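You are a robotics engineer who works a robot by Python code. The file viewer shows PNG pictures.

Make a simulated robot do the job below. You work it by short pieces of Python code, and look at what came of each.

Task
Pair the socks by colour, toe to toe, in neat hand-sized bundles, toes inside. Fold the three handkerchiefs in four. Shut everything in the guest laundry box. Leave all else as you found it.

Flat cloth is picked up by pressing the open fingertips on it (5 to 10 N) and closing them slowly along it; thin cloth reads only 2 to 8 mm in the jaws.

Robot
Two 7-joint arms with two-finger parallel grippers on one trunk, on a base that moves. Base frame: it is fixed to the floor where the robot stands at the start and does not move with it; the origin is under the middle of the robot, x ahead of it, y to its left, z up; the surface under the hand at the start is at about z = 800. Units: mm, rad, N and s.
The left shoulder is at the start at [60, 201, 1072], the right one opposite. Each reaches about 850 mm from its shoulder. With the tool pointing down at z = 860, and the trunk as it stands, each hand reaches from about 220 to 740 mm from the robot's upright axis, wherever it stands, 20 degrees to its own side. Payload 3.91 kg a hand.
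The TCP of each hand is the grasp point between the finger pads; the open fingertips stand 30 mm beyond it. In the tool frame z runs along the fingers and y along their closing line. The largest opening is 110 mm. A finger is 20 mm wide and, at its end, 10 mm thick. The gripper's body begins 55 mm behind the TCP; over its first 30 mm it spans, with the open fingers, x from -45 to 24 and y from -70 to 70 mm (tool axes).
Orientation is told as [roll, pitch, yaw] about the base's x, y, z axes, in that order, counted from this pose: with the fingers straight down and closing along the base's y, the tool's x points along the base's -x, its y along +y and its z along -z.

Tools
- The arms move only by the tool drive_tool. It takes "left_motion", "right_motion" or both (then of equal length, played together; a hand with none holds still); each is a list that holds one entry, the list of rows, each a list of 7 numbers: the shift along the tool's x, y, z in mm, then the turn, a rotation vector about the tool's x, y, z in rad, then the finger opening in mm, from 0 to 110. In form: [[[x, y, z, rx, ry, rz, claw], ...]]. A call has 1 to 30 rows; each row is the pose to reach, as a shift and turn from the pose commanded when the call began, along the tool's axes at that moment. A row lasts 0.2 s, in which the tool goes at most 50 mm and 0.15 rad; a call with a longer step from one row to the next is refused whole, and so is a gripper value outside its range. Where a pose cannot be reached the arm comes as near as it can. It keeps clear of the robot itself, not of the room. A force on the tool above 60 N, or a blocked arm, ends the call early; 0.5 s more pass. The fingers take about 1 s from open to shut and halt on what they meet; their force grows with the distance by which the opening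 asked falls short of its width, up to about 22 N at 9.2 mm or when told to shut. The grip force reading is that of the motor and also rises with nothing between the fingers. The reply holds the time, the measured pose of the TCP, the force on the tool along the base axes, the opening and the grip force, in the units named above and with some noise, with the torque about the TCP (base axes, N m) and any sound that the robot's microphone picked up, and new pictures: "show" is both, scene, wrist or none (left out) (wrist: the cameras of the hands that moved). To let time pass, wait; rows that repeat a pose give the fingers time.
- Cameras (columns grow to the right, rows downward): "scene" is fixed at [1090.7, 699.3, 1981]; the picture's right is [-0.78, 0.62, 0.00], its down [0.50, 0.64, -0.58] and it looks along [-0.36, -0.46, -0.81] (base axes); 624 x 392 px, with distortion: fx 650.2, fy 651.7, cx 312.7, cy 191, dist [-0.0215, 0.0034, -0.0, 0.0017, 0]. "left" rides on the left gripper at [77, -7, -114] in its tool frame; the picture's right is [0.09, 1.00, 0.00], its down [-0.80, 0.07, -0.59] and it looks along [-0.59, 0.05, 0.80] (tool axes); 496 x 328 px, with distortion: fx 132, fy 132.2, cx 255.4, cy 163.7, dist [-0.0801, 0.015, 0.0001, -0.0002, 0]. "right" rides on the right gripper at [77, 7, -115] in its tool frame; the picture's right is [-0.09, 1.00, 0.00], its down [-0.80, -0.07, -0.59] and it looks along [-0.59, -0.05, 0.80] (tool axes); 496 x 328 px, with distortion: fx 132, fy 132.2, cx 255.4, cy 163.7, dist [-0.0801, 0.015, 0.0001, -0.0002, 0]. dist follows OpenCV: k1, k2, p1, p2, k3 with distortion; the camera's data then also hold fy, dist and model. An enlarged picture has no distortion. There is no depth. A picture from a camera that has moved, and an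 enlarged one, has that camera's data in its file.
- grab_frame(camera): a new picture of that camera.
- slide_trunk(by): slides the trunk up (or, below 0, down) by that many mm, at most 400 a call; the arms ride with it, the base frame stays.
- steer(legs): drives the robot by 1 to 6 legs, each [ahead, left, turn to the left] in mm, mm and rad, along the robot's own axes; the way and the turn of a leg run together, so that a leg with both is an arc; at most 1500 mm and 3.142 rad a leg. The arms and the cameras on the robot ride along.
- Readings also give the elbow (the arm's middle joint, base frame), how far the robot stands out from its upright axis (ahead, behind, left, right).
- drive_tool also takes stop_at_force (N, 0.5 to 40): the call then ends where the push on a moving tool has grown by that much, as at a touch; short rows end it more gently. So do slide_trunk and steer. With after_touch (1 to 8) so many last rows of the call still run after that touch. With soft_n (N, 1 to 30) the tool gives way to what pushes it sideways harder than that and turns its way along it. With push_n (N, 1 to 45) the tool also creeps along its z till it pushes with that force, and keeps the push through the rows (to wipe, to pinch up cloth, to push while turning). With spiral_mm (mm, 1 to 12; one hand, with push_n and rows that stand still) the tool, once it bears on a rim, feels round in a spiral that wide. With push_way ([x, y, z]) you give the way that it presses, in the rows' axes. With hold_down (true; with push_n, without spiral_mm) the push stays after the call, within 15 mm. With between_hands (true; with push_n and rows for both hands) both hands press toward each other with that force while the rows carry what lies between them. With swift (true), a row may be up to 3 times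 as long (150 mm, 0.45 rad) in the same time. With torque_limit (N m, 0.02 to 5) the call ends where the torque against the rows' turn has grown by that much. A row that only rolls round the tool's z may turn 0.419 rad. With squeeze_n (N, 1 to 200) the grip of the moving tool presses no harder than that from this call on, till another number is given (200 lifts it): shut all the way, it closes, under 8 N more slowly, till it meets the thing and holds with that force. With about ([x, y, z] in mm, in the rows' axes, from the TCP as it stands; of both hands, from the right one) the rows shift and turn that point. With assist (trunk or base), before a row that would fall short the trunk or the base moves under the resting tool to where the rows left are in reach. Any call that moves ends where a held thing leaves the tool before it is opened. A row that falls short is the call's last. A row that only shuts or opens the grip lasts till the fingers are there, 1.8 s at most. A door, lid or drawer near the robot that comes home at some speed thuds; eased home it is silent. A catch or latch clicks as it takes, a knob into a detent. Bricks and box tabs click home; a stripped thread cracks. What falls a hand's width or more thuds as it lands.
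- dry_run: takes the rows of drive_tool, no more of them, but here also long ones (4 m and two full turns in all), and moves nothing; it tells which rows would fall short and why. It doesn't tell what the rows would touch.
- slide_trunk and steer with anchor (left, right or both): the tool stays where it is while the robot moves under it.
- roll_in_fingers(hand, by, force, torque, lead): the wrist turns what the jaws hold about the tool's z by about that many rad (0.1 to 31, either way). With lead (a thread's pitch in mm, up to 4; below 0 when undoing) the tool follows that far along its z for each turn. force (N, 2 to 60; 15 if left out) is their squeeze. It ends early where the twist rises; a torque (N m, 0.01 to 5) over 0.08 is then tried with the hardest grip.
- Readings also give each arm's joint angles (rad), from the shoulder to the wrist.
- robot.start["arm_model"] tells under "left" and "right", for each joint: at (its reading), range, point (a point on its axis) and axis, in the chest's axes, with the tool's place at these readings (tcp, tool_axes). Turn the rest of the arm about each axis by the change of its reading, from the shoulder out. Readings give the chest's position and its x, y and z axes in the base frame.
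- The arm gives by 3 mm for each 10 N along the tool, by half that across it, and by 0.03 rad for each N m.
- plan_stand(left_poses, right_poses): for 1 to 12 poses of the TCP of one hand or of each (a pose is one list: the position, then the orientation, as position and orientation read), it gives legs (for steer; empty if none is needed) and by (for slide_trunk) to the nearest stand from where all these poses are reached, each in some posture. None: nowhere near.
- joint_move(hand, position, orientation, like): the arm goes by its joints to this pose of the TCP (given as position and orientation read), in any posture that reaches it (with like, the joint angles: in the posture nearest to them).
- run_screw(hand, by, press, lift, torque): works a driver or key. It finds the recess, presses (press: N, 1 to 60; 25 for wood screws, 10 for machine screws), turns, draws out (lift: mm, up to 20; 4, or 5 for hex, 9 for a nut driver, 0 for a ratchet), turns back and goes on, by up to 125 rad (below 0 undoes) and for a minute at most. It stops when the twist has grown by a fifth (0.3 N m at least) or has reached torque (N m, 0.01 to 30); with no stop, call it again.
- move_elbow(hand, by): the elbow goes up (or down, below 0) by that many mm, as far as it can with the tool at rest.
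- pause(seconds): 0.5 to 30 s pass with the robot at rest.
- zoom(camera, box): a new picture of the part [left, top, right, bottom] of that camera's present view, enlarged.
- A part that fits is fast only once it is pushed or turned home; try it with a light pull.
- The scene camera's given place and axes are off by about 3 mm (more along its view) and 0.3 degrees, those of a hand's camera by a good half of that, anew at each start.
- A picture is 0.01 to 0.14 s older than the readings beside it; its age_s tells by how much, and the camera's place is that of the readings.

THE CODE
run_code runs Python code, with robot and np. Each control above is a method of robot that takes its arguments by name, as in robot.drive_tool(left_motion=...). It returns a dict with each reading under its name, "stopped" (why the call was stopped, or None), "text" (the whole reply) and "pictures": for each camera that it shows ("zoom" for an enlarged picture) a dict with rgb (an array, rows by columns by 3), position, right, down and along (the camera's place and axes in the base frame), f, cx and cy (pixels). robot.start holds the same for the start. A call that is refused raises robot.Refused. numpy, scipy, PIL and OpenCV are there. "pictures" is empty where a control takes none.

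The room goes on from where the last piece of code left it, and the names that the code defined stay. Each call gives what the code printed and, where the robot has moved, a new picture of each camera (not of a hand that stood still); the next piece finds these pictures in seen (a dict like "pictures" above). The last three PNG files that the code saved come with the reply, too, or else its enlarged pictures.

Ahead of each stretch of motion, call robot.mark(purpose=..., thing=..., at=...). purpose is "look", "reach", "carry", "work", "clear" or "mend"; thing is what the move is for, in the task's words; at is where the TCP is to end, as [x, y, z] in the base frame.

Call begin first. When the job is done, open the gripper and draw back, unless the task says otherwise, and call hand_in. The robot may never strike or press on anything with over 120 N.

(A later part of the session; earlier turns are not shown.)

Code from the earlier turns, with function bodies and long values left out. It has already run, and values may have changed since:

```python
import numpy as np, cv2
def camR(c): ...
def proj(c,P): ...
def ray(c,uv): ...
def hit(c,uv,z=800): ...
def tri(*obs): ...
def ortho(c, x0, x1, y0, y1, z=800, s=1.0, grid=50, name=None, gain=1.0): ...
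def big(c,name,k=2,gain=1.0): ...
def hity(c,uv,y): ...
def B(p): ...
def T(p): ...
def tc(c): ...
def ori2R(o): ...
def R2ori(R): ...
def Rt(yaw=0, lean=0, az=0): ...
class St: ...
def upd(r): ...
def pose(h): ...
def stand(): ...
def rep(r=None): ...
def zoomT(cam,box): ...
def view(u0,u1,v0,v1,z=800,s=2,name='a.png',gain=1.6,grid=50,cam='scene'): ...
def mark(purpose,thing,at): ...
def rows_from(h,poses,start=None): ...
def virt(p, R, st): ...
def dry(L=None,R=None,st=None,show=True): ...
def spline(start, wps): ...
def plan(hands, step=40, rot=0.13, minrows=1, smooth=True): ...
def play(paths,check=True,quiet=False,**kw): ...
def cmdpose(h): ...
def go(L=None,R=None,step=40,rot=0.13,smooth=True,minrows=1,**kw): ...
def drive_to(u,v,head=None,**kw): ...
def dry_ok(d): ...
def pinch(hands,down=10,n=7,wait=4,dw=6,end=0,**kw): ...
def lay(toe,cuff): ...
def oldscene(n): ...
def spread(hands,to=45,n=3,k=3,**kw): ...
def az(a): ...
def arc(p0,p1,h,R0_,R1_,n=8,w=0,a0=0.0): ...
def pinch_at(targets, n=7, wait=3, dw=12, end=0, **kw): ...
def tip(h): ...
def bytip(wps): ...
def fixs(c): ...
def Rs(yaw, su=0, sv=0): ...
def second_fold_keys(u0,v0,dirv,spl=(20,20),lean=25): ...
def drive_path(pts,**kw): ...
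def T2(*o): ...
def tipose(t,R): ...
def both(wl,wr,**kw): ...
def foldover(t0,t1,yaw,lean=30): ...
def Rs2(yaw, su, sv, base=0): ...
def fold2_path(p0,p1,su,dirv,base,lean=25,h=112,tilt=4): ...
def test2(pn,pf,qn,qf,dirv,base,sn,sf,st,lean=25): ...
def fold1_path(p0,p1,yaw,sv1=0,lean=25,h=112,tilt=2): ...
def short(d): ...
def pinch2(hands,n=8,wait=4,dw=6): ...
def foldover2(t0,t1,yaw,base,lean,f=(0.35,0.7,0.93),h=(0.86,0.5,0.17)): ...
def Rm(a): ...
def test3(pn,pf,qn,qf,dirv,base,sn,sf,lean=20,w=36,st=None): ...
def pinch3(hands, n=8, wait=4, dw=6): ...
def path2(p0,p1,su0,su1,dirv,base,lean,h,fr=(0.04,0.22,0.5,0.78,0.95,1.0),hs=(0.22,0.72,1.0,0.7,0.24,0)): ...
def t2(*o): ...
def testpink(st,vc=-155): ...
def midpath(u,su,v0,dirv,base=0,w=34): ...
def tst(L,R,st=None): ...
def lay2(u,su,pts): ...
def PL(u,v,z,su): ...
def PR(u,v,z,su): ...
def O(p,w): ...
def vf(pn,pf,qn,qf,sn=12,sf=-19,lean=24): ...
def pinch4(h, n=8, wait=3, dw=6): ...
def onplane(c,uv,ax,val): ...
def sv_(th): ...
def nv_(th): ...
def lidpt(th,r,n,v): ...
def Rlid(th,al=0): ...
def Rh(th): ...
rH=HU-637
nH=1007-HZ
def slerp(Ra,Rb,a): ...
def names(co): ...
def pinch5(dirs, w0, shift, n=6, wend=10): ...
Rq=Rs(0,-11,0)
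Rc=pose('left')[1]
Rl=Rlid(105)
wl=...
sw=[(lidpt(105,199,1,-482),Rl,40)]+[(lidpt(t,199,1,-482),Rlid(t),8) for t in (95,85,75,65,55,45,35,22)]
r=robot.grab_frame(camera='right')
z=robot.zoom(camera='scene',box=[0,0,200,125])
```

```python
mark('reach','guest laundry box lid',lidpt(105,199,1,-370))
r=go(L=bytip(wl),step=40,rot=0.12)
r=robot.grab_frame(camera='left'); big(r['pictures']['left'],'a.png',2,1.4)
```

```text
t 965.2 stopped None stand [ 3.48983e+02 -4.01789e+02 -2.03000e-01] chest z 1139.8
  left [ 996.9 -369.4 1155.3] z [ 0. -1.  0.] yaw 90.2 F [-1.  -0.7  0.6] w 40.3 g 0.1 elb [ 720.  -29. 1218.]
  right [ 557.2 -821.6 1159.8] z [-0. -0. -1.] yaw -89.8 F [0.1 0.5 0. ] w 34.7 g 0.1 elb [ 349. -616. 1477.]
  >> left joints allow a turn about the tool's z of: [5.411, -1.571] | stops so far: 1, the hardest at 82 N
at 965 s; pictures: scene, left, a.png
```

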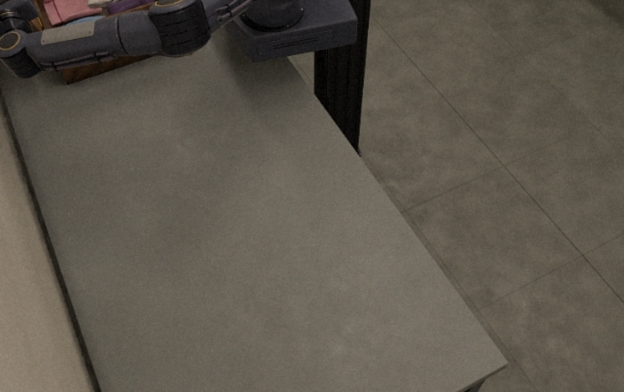

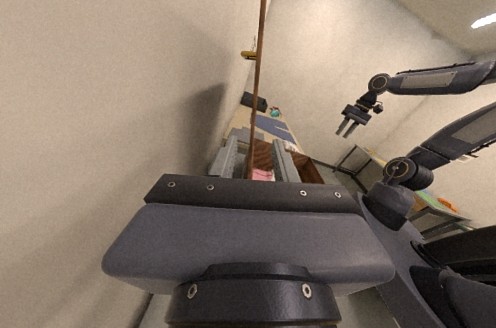

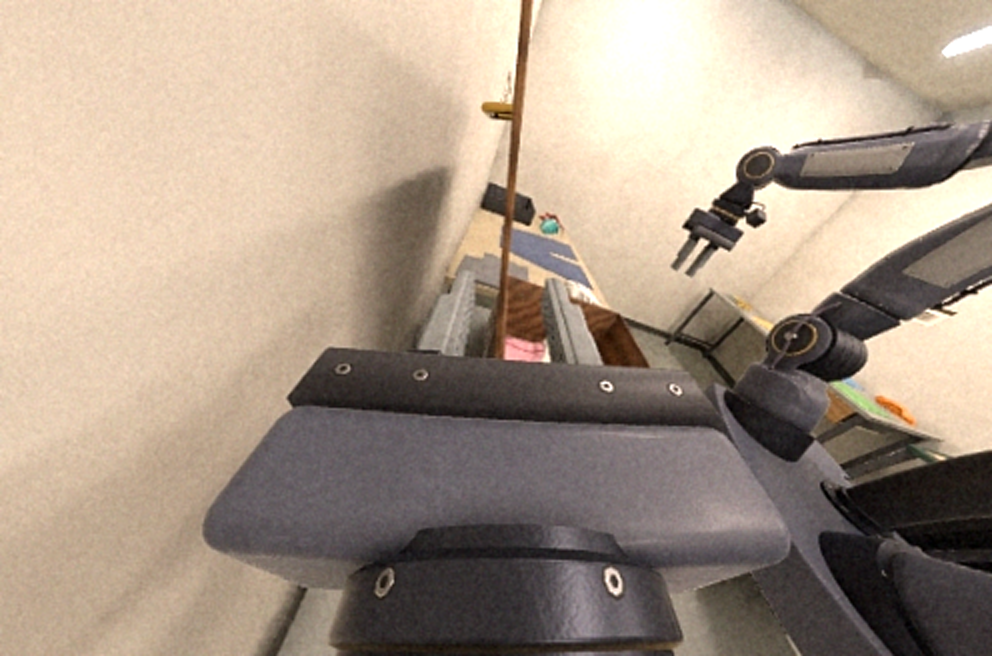

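```python
mark('reach','guest laundry box lid',lidpt(105,199,1,-452))
r=go(L=bytip([(lidpt(105,199,1,-450),Rl,36),(lidpt(105,199,1,-482),Rl,28)]),step=25,quiet=True)
r=go(L=bytip([(lidpt(105,199,1,-482),Rl,8)]))
mark('work','guest laundry box lid (shut)',lidpt(65,199,1,-452))
r=go(L=bytip([(lidpt(t,199,1,-482),Rlid(t),8) for t in (102,98,94,90,85,80,75,70,65)]),step=20,rot=0.1)
```

```text
t 967.4 stopped None stand [ 3.48983e+02 -4.01789e+02 -2.03000e-01] chest z 1139.8
  left [ 998.  -451.5 1153.4] z [ 0. -1. -0.] yaw 90.2 F [-0.  -0.8  0.5] w 8.6 g 0.8 elb [ 745.  -70. 1216.]
  right [ 557.3 -821.7 1159.7] z [-0. -0. -1.] yaw -89.8 F [0.2 0.4 0.1] w 34.7 g 0.0 elb [ 349. -616. 1477.]
  >> left joints allow a turn about the tool's z of: [5.411, -1.571] | stops so far: 1, the hardest at 82 N
t 969.2 stopped None stand [ 3.48885e+02 -4.01808e+02 -2.03000e-01] chest z 1139.5
  left [ 860.6 -451.6 1141.4] z [-0. -1.  0.] yaw 89.9 F [-2.8 -0.2 -0.1] w 8.8 g 0.7 elb [ 693.   14. 1188.]
  right [ 557.1 -821.5 1159.9] z [-0. -0. -1.] yaw -89.8 F [ 0.1  0.5 -0.2] w 34.7 g 0.1 elb [ 349. -617. 1477.]
  >> left joints allow a turn about the tool's z of: [4.887, -2.618] | stops so far: 1, the hardest at 82 N
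at 969 s; pictures: scene, left
```

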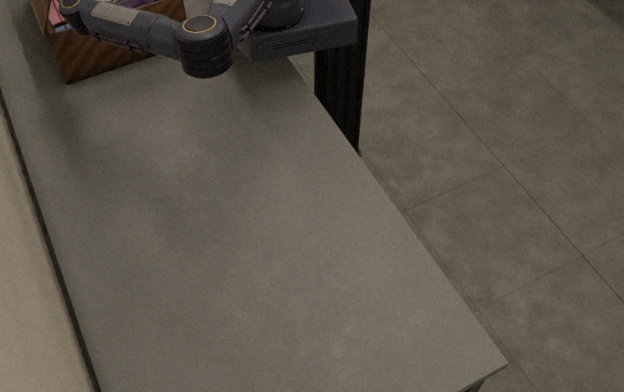

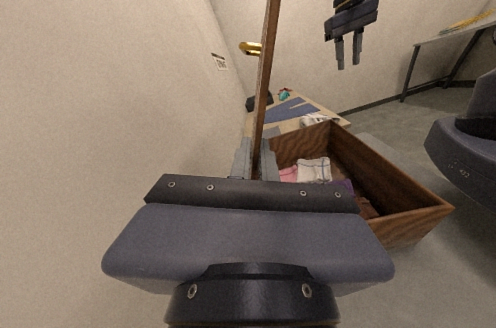

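```python
mark('work','guest laundry box lid (shut)',lidpt(22,199,1,-452))
r=go(L=bytip([(lidpt(t,199,1,-482),Rlid(t),8) for t in (60,55,50,45,40,35,30,26,23.5,22)]),step=20,rot=0.1)
wr=[(np.array([640,-740,1200.]),Rh(10),36),(lidpt(22,308,nH+75,-660),Rh(22),36),(lidpt(22,308,nH+55,-655),Rh(22),36)]
d=dry(R=wr+[(lidpt(22,308,nH,-655),Rh(22),36)]+[(lidpt(t,rH,nH,-655),Rh(t),36) for t in (15,8,0)],show=False);print(d['text'][:400])
```

```text
t 971.2 stopped None stand [ 3.48983e+02 -4.01789e+02 -2.03000e-01] chest z 1139.5
  left [ 760.9 -452.  1036.5] z [ 0.   -1.   -0.01] yaw 89.3 F [-1.8  0.3 -2.5] w 9.1 g 2.0 elb [ 653.   44. 1067.]
  right [ 557.2 -821.5 1159.9] z [-0. -0. -1.] yaw -89.8 F [0.1 0.5 0. ] w 34.7 g 0.1 elb [ 349. -617. 1477.]
  >> left joints allow a turn about the tool's z of: [4.014, -4.014] | stops so far: 1, the hardest at 82 N
every row is in reach
at 971 s; pictures: scene, left
```

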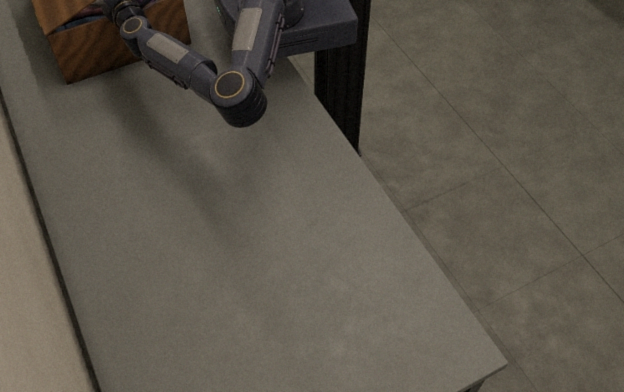

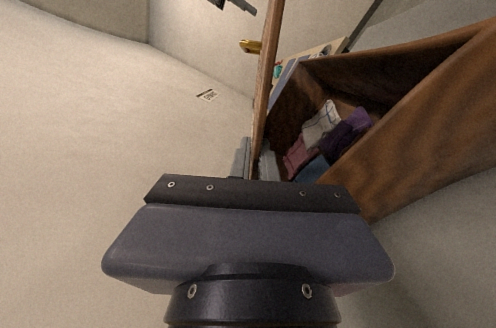

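```python
mark('reach','guest laundry box lid handle',lidpt(22,308,nH+55,-655))
r=go(R=wr,step=35)
z=robot.zoom(camera='right',box=[150,30,350,190]); big(z['pictures']['zoom'],'a.png',2,1.2)
z=robot.zoom(camera='left',box=[180,0,320,100]); big(z['pictures']['zoom'],'b.png',2,1.6)
```

```text
t 973.9 stopped None stand [ 3.48983e+02 -4.01789e+02 -2.03000e-01] chest z 1139.8
  left [ 761.1 -451.8 1036.8] z [ 0.   -1.   -0.01] yaw 89.3 F [-2.4 -2.1 -2.6] w 9.1 g 2.0 elb [ 651.   45. 1063.]
  right [ 697.5 -654.2 1170.9] z [-0.37  0.   -0.93] yaw -90.1 F [0.1 0.7 0.1] w 34.7 g 0.1 elb [ 488. -558. 1451.]
  >> right joints allow a turn about the tool's z of: [2.443, -4.712] | stops so far: 1, the hardest at 82 N
at 974 s; pictures: scene, right, a.png, b.png
```

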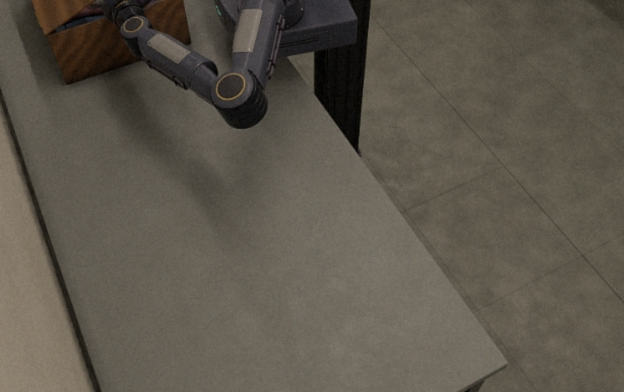

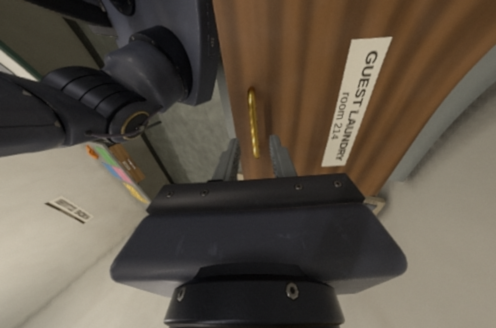

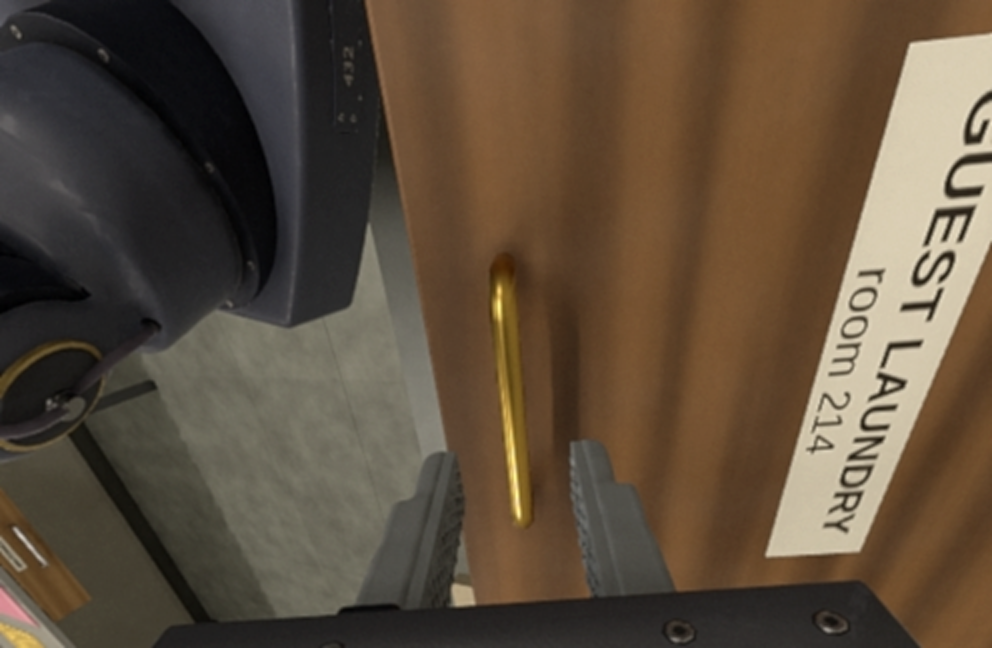

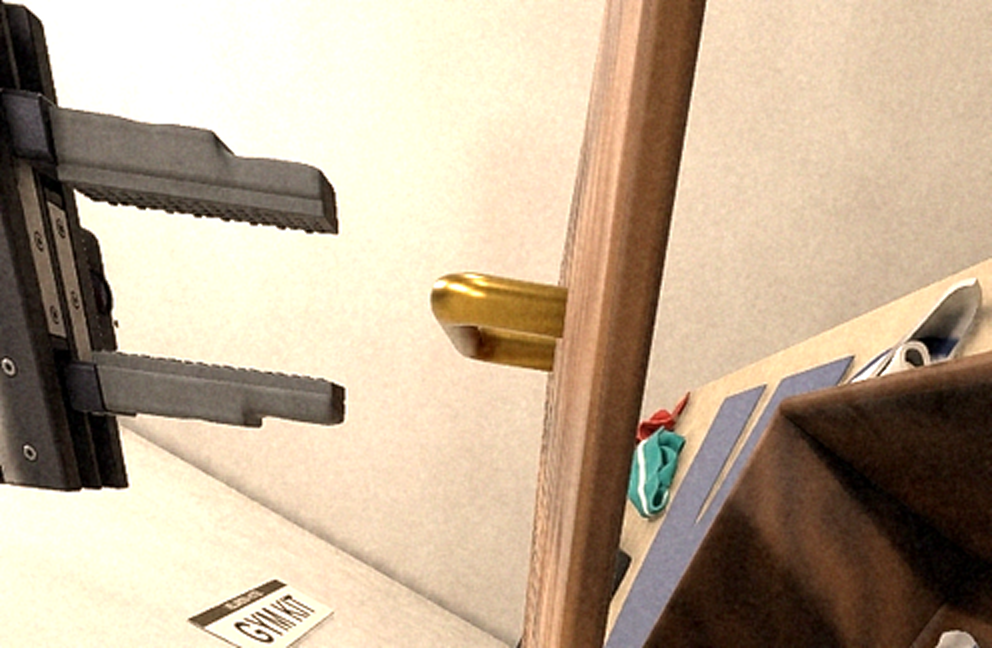

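```python
zr=robot.zoom(camera='right',box=[150,30,350,190])['pictures']['zoom']
zl=robot.zoom(camera='left',box=[180,0,320,100])['pictures']['zoom']
def prj(c,pt):
    d=B(pt)-np.array(c['position']);zz=d@np.array(c['along'])
    return (2*(c['cx']+c['f']*(d@np.array(c['right']))/zz),2*(c['cy']+c['f']*(d@np.array(c['down']))/zz))
for n in (0,6,16,30,36,42,71):
    print(n,[np.round(prj(zl,lidpt(22,308,n,v))) for v in (-446,-610,-655,-700,-862)],[np.round(prj(zr,lidpt(22,308,n,v))) for v in (-610,-700)])
```

```text
0 [array([654.,  50.]), array([569., 322.]), array([562., 344.]), array([557., 359.]), array([546., 393.])] [array([508., 293.]), array([526., 490.])]
6 [array([591.,  40.]), array([547., 319.]), array([544., 341.]), array([541., 357.]), array([536., 392.])] [array([508., 296.]), array([526., 496.])]
16 [array([484.,  23.]), array([511., 314.]), array([513., 337.]), array([514., 354.]), array([518., 389.])] [array([507., 301.]), array([526., 506.])]
30 [array([331.,  -1.]), array([459., 308.]), array([469., 332.]), array([477., 349.]), array([492., 386.])] [array([507., 308.]), array([527., 522.])]
36 [array([264., -11.]), array([437., 305.]), array([451., 329.]), array([461., 347.]), array([481., 385.])] [array([506., 311.]), array([527., 530.])]
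42 [array([197., -22.]), array([415., 302.]), array([432., 327.]), array([444., 345.]), array([470., 384.])] [array([506., 315.]), array([527., 537.])]
71 [array([-141.,  -74.]), array([307., 287.]), array([341., 315.]), array([365., 335.]), array([417., 377.])] [array([504., 336.]), array([528., 580.])]
at 974 s; pictures: 1586_zoom.png, 1587_zoom.png
```

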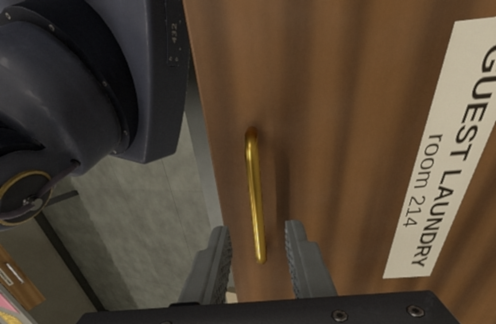

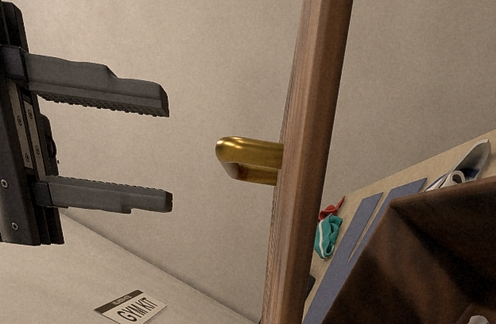

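```python
mark('reach','guest laundry box lid handle',lidpt(22,309,nH-1,-655))
r=go(R=[(lidpt(22,309,nH+12,-655),Rh(22),32),(lidpt(22,309,nH-1,-655),Rh(22),24)],step=22,quiet=True)
r=go(R=[(lidpt(22,309,nH-1,-655),Rh(22),0)])
z=robot.zoom(camera='left',box=[180,0,320,100]); big(z['pictures']['zoom'],'b.png',2,1.6)
```

```text
t 975.5 stopped None stand [ 3.48983e+02 -4.01789e+02 -2.03000e-01] chest z 1139.8
  left [ 761.1 -451.7 1036.9] z [ 0.   -1.   -0.01] yaw 89.3 F [-1.9 -1.9 -2.4] w 9.1 g 1.9 elb [ 651.   45. 1063.]
  right [ 675.2 -655.3 1118.4] z [-0.37  0.   -0.93] yaw -90.2 F [-0.4  1.6 -0.1] w 9.8 g 22.3 elb [ 489. -556. 1451.]
  >> right joints allow a turn about the tool's z of: [2.618, -4.712] | stops so far: 1, the hardest at 82 N
at 976 s; pictures: scene, right, b.png
```

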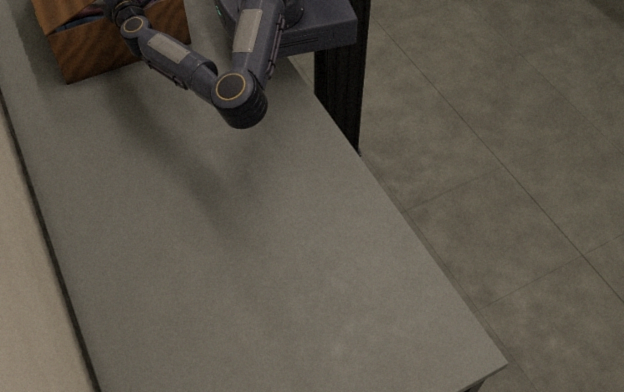

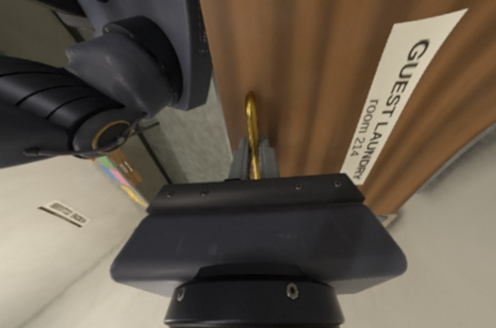

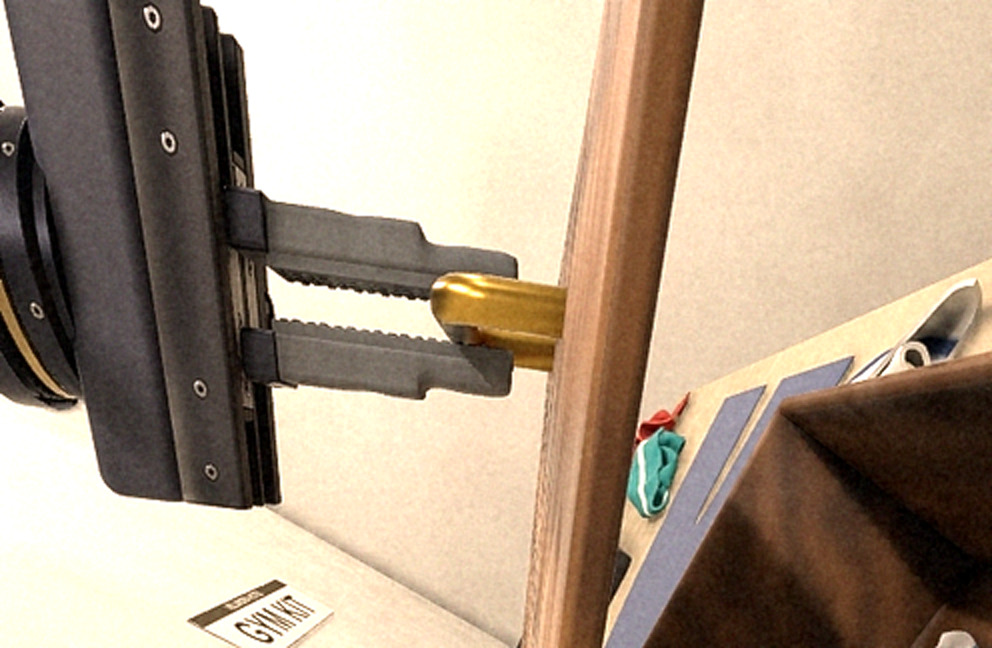

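```python
mark('clear','guest laundry box lid',lidpt(22,199,1,-300))
r=go(L=bytip([(lidpt(22,199,1,-482),Rlid(22),28)]),quiet=True)
r=go(L=bytip([(lidpt(22,199,1,-430),Rlid(22),34),(lidpt(22,199,1,-330),Rlid(22),60)]),step=32)
r=robot.grab_frame(camera='left'); big(r['pictures']['left'],'a.png',2,1.4)
```

```text
t 978.6 stopped None stand [ 3.49002e+02 -4.01887e+02 -2.03000e-01] chest z 1139.8
  left [ 761.3 -299.3 1036.1] z [-0. -1.  0.] yaw 90.3 F [-1.2 -1.   0.4] w 60.2 g 0.0 elb [ 533.  110. 1097.]
  right [ 675.1 -655.3 1118.2] z [-0.37  0.   -0.93] yaw -90.1 F [-2.3  1.3 -0.2] w 9.8 g 21.9 elb [ 489. -557. 1451.]
  >> left joints allow a turn about the tool's z of: [3.84, -3.84] | stops so far: 1, the hardest at 82 N
at 979 s; pictures: scene, left, a.png
```

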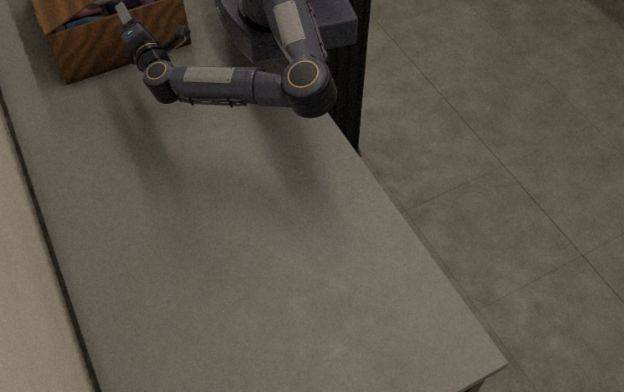

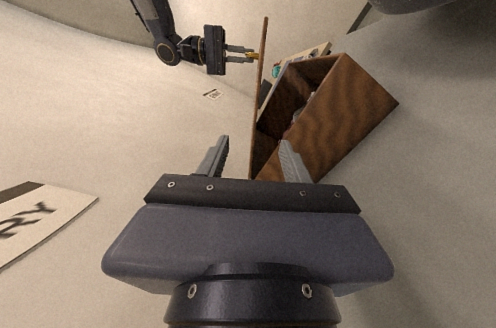

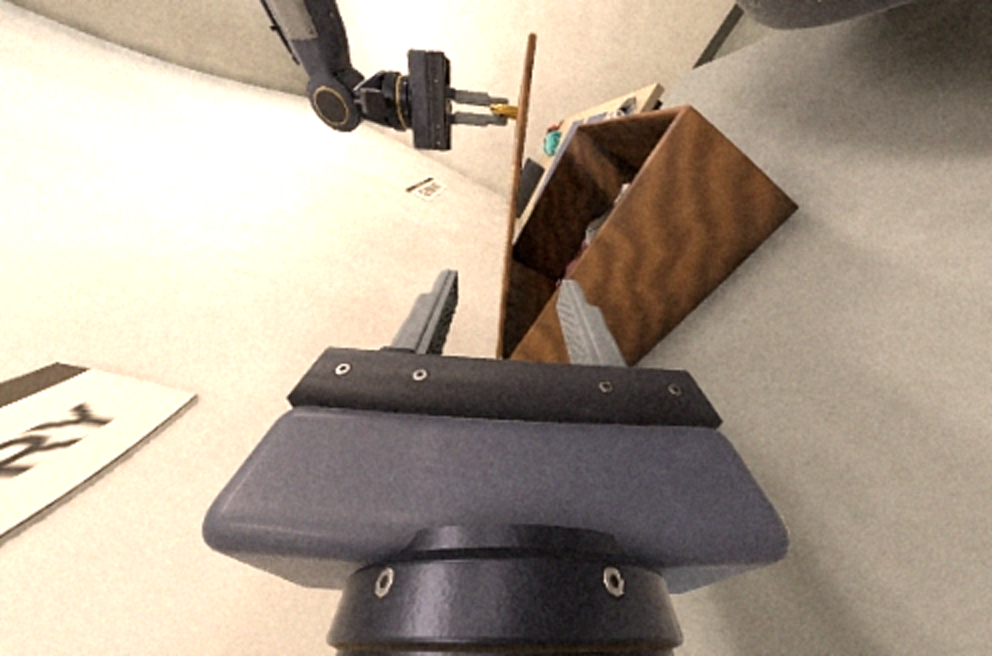

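```python
mark('work','guest laundry box lid (shut)',lidpt(0,309,nH-1,-655))
r=go(R=[(lidpt(t,309,nH-1,-655),Rh(t),0) for t in (20,17,14,11,8,5.5,3.5)],step=18)
r=go(R=[(lidpt(t,309,nH-1,-655),Rh(t),0) for t in (2.8,2.1,1.4,0.8,0.3,-0.2,-0.7,-1.2,-1.7)],step=4,stop_at_force=5)
print([l for l in r['text'].split('\n') if 'sound' in l.lower() or 'heard' in l.lower() or 'stop' in l.lower()])
z=robot.zoom(camera='left',box=[220,20,420,190]); big(z['pictures']['zoom'],'a.png',2,1.5)
```

```text
t 980.3 stopped None stand [ 3.48983e+02 -4.01789e+02 -2.03000e-01] chest z 1139.1
  left [ 761.5 -299.6 1035.8] z [-0. -1.  0.] yaw 90.3 F [-1.1 -1.1  0.5] w 60.2 g 0.1 elb [ 533.  110. 1096.]
  right [ 639.6 -655.1 1024.2] z [-0.06 -0.   -1.  ] yaw -90.0 F [-2.5  0.  -0.1] w 9.8 g 22.2 elb [ 461. -572. 1462.]
  >> right joints allow a turn about the tool's z of: [2.793, -4.887] | stops so far: 1, the hardest at 82 N
t 981.9 stopped stopped in row 6 (right hand): the force on the tool changed by as much as was asked; the commanded pose now lies on the row's line, as far along as the tool got stand [ 3.48983e+02 -4.01789e+02 -2.03000e-01] chest z 1139.1
  left [ 761.5 -299.6 1035.7] z [-0. -1.  0.] yaw 90.3 F [-0.9 -0.8  0.6] w 60.2 g 0.0 elb [ 533.  110. 1096.]
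  right [ 636.9 -655.1 1011. ] z [-0.  0. -1.] yaw -90.1 F [-0.3 -0.5  1.5] w 9.8 g 22.5 elb [ 462. -578. 1462.]
  >> right joints allow a turn about the tool's z of: [2.793, -4.887] | stops so far: 1, the hardest at 82 N | stopped in row 6 (right hand): the force on the tool changed by as much as was asked; the commanded pose now lies on the row's line, as far along as the tool got
['stops so far: 1, the hardest at 82 N', "stopped in row 6 (right hand): the force on the tool changed by as much as was asked; the commanded pose now lies on the row's line, as far along as the tool got"]
at 982 s; pictures: scene, right, a.png
```

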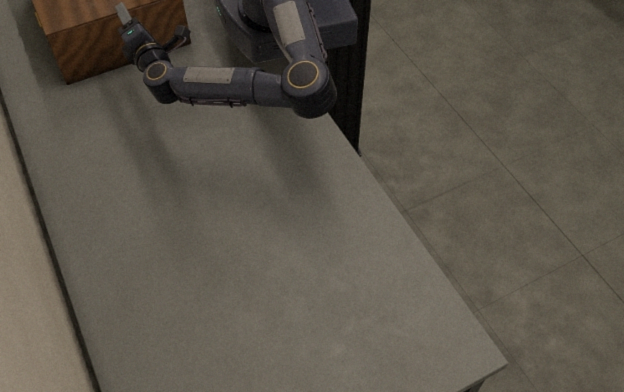

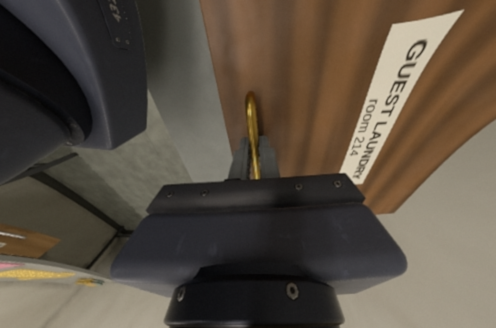

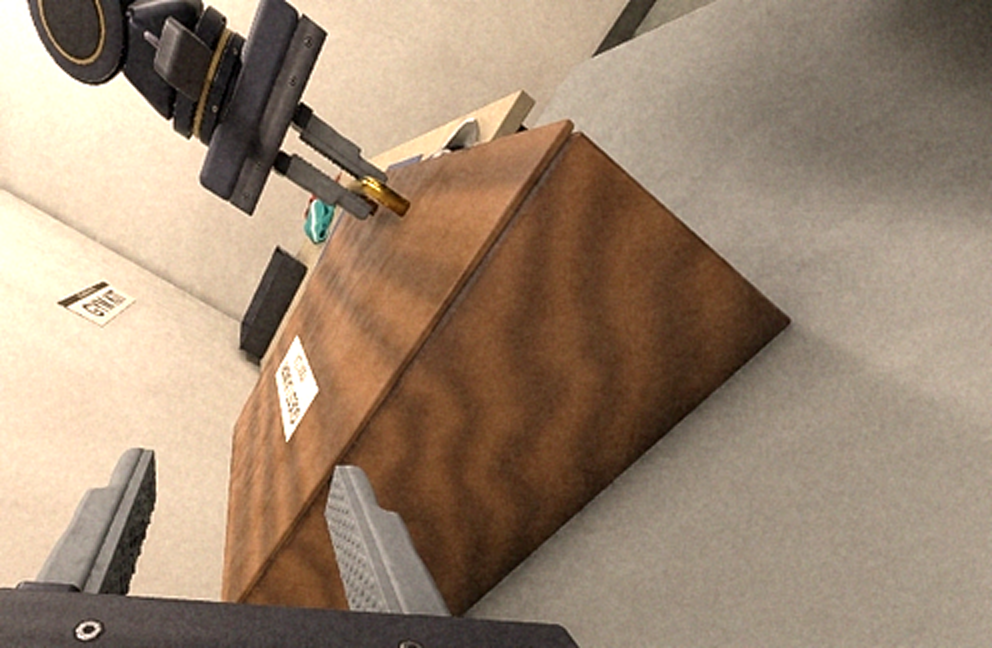

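```python
print(r['text'])
z=robot.zoom(camera='left',box=[305,40,365,90]); big(z['pictures']['zoom'],'a.png',2,1.8)
z=robot.zoom(camera='scene',box=[20,0,200,90]); big(z['pictures']['zoom'],'b.png',2,1.8)
```

```text
t: 981.9
left_position: [690.3, -439.4, 1035.7]
left_orientation: [-1.574, 0.384, -0.195]
left_force: [-1.0, -0.6, 0.6]
left_moment: [0.13, 0.0, 0.14]
left_gripper_width: 60.2
left_grip_force: 0.0
left_joint angles: [1.522, 1.349, 1.276, 2.009, -0.065, 0.857, 0.124]
left_elbow: [544.0, 6.0, 1096.0]
right_position: [500.2, -764.6, 1011.0]
right_orientation: [-0.005, 0.002, -1.765]
right_force: [-0.4, -0.4, 1.5]
right_moment: [-0.02, 0.0, -0.27]
right_gripper_width: 9.8
right_grip_force: 22.5
right_joint angles: [-1.073, 0.562, -1.152, 2.239, 0.258, 0.667, 1.15]
right_elbow: [343.0, -655.0, 1462.0]
right joints allow a turn about the tool's z of: [2.793, -4.887]
trunk travel left (down, up): [-583.0, 7.0]
robot x, y, heading: [265.9, -461.0, -0.395]
stands out: [420.0, 290.0, 610.0, 300.0]
chest position: [268.2, -458.8, 1139.1]
chest axes: [[0.9221, -0.3869, -0.0011], [0.3869, 0.9221, -0.0009], [0.0014, 0.0004, 1.0]]
stops so far: 1, the hardest at 82 N
stopped in row 6 (right hand): the force on the tool changed by as much as was asked; the commanded pose now lies on the row's line, as far along as the tool got
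at 982 s; pictures: a.png, b.png
```

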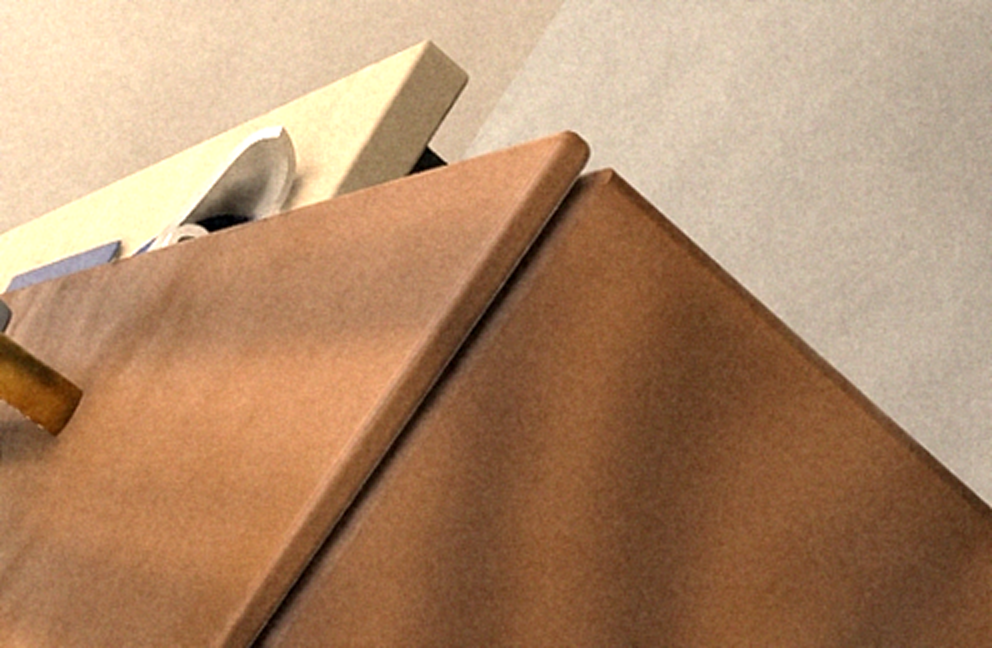

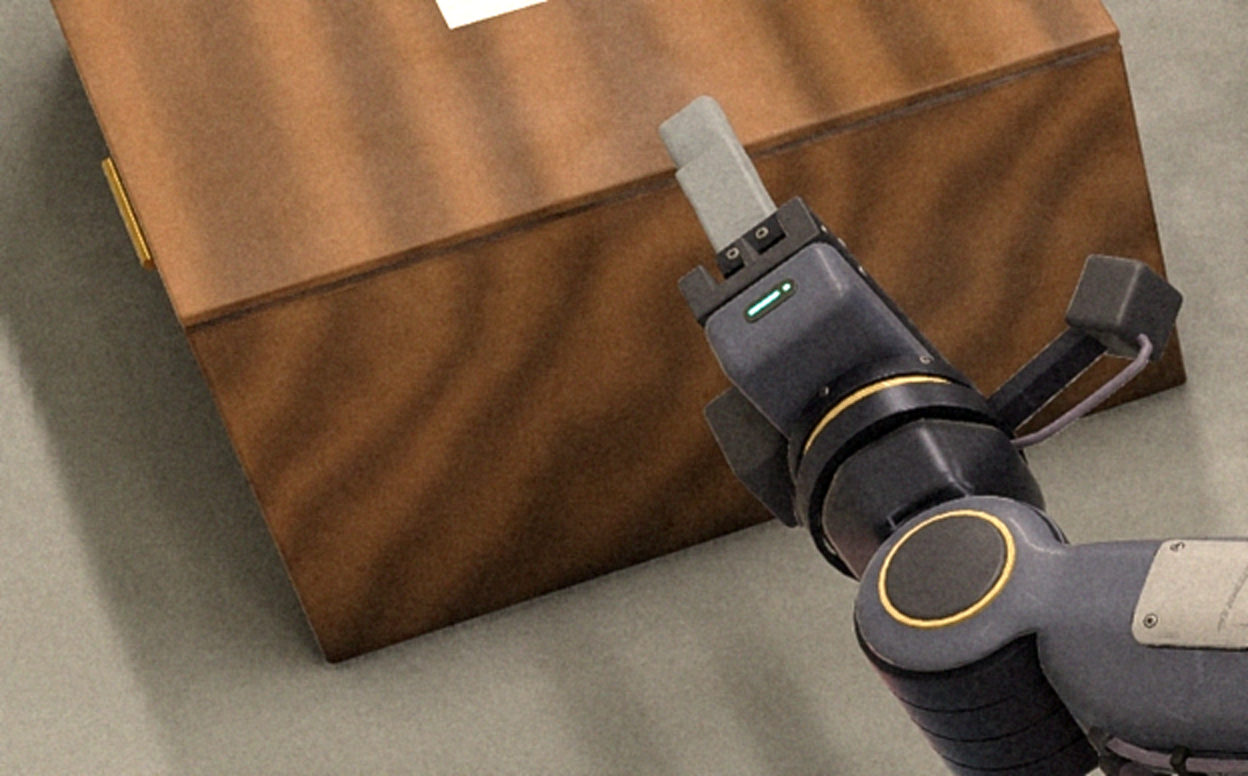

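```python
r=robot.drive_tool(right_motion=[[[0,0,0,0,0,0,0]]*8],push_n=6); upd(r); rep(r)
print([l for l in r['text'].split('\n') if any(k in l.lower() for k in ('sound','heard','click','thud','push'))])
z=robot.zoom(camera='left',box=[305,40,365,90]); big(z['pictures']['zoom'],'a.png',2,1.8)
```

```text
t 983.7 stopped None stand [ 3.48983e+02 -4.01789e+02 -2.03000e-01] chest z 1139.1
  left [ 761.4 -299.6 1035.7] z [-0. -1.  0.] yaw 90.3 F [-0.9 -0.8  0.4] w 60.2 g 0.1 elb [ 533.  110. 1096.]
  right [ 636.8 -655.1 1010.9] z [ 0.01  0.   -1.  ] yaw -90.0 F [-1.1 -0.3  5.4] w 9.8 g 22.1 elb [ 460. -579. 1463.]
  >> right joints allow a turn about the tool's z of: [2.793, -4.887] | stops so far: 1, the hardest at 82 N
[]
at 984 s; pictures: scene, a.png
```

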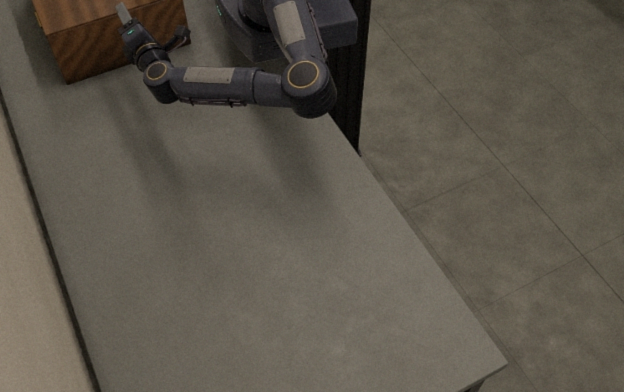

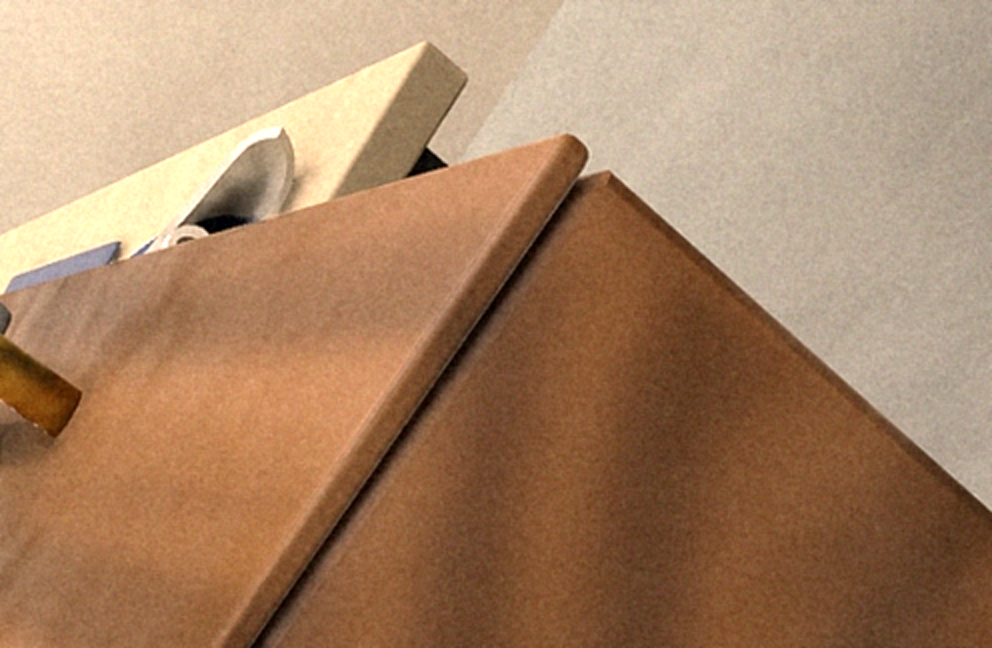

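```python
import cv2
from PIL import Image
s0=np.array(robot.start['pictures']['scene']['rgb']).astype(np.float32)
s1=np.mean([np.array(robot.grab_frame(camera='scene')['pictures']['scene']['rgb']).astype(np.float32) for _ in range(3)],0)
def cr(s): return cv2.resize(np.clip(s[0:90,20:200]*2.0,0,255).astype(np.uint8),None,fx=6,fy=6,interpolation=cv2.INTER_CUBIC)
Image.fromarray(np.vstack([cr(s0),cr(s1)])).save('a.png')
z=robot.zoom(camera='left',box=[250,40,370,190]); big(z['pictures']['zoom'],'b.png',3,1.8)
```

```text
at 984 s; pictures: a.png, b.png
```

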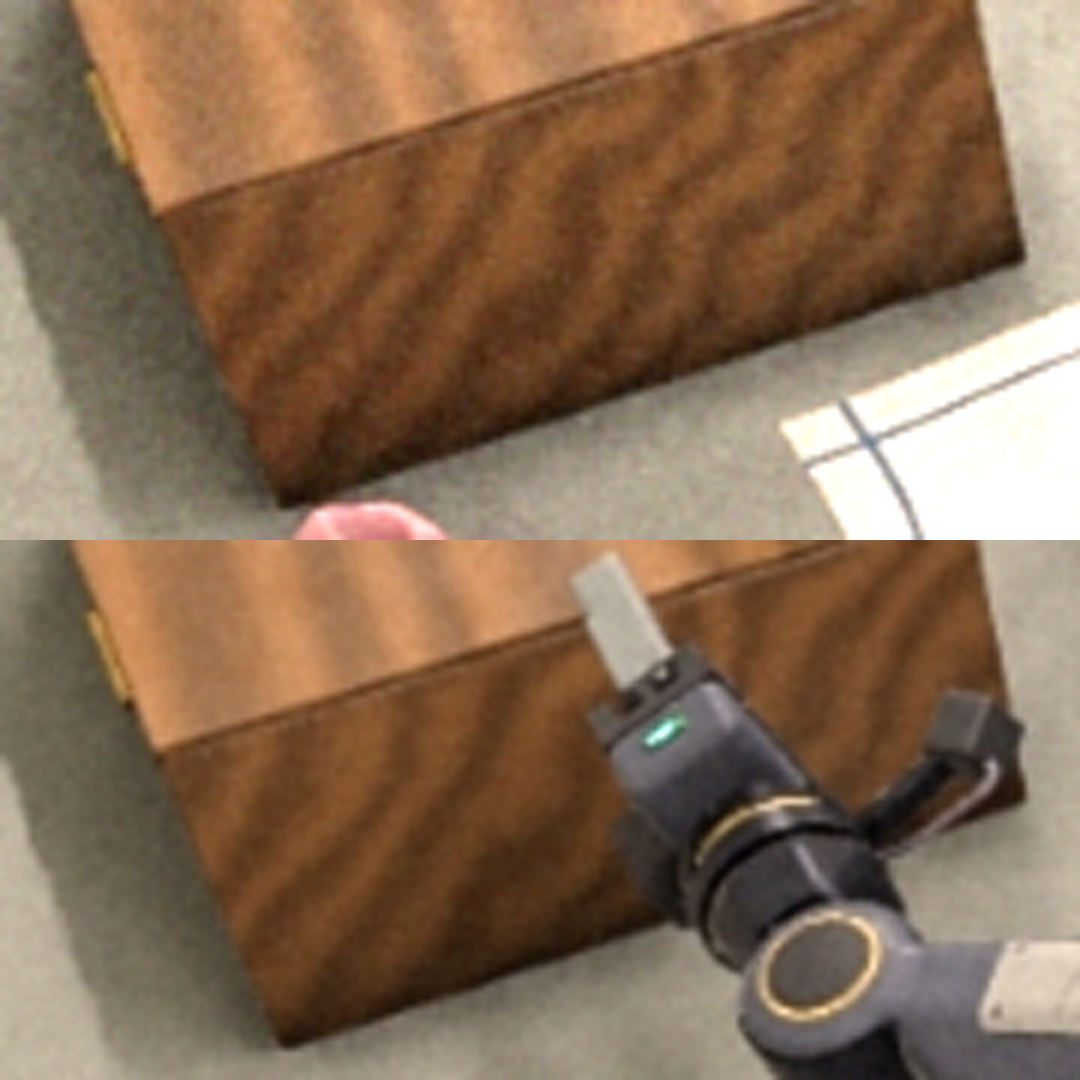

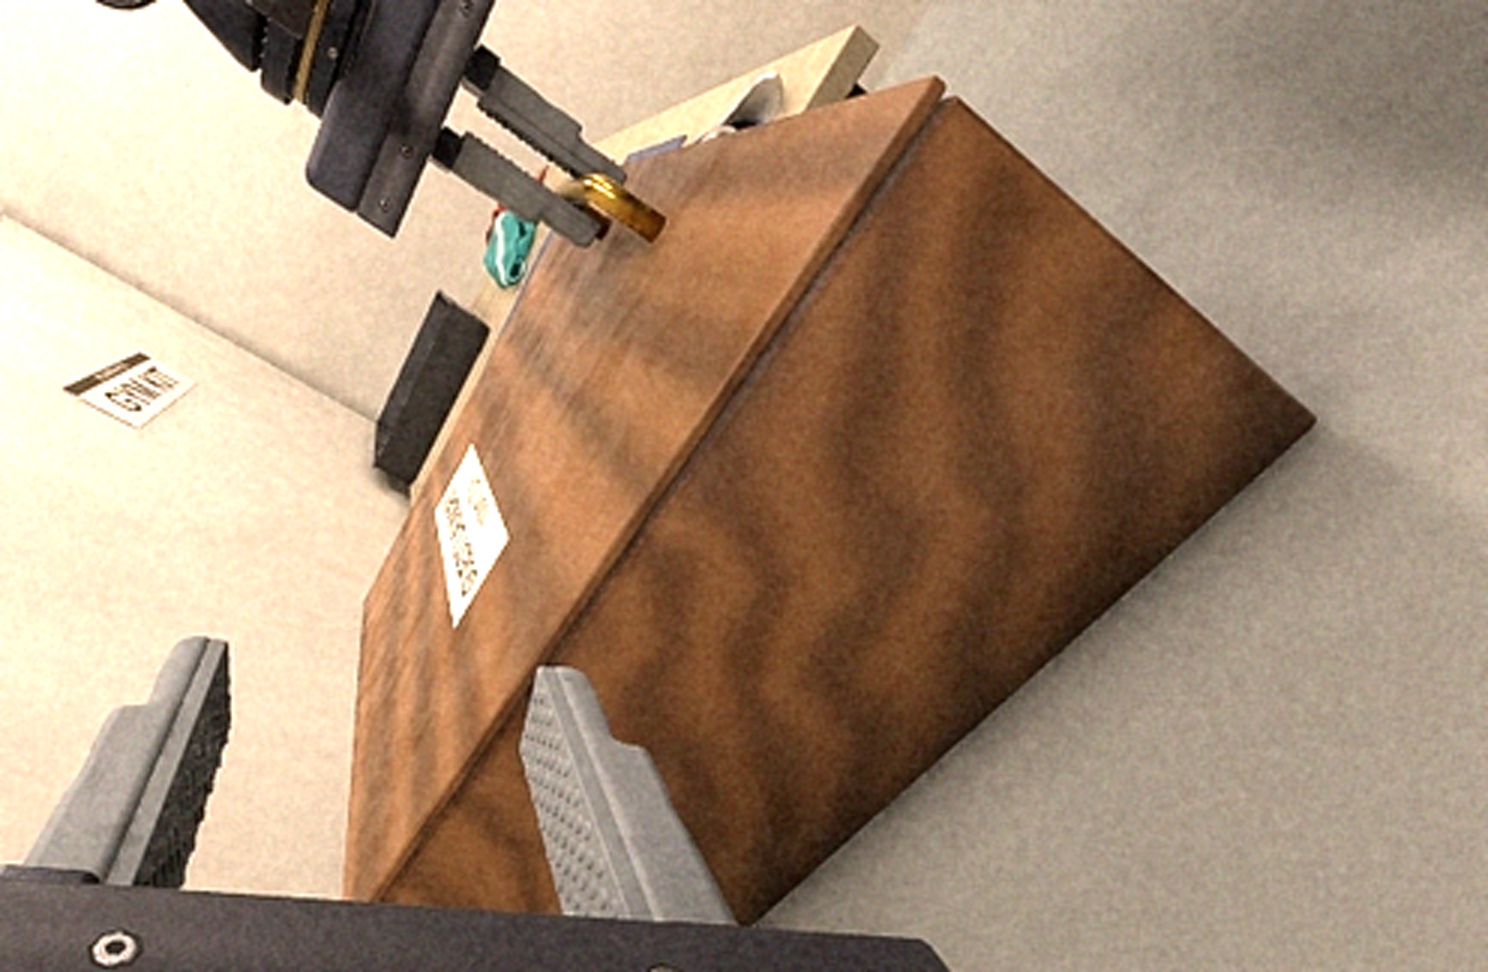

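```python
p_=pose('right')[0]
mark('clear','guest laundry box lid handle',[610,-690,1150])
r=go(R=[(p_+[0,0,1],Rh(0),36)],quiet=True)
r=go(R=[(p_+[0,0,50],Rh(0),50),(np.array([615,-670,1150.]),Rh(0),70)],step=35)
s1=np.mean([np.array(robot.grab_frame(camera='scene')['pictures']['scene']['rgb']).astype(np.float32) for _ in range(3)],0)
Image.fromarray(np.vstack([cv2.resize(np.clip(s*1.5,0,255).astype(np.uint8),None,fx=1.6,fy=1.6) for s in (s0,s1)])).save('a.png')
z=robot.zoom(camera='left',box=[250,40,370,190]); big(z['pictures']['zoom'],'b.png',2,1.8)
```

```text
t 986.1 stopped None stand [ 3.49002e+02 -4.01887e+02 -2.03000e-01] chest z 1139.1
  left [ 761.5 -299.7 1035.9] z [-0. -1.  0.] yaw 90.3 F [-1.2 -0.8  0.4] w 60.2 g 0.0 elb [ 533.  110. 1096.]
  right [ 615.4 -669.5 1150.3] z [-0.  0. -1.] yaw -90.1 F [0.1 0.5 0. ] w 69.8 g 0.0 elb [ 336. -597. 1476.]
  >> right joints allow a turn about the tool's z of: [2.967, -4.538] | stops so far: 1, the hardest at 82 N
at 986 s; pictures: scene, right, a.png, b.png
```

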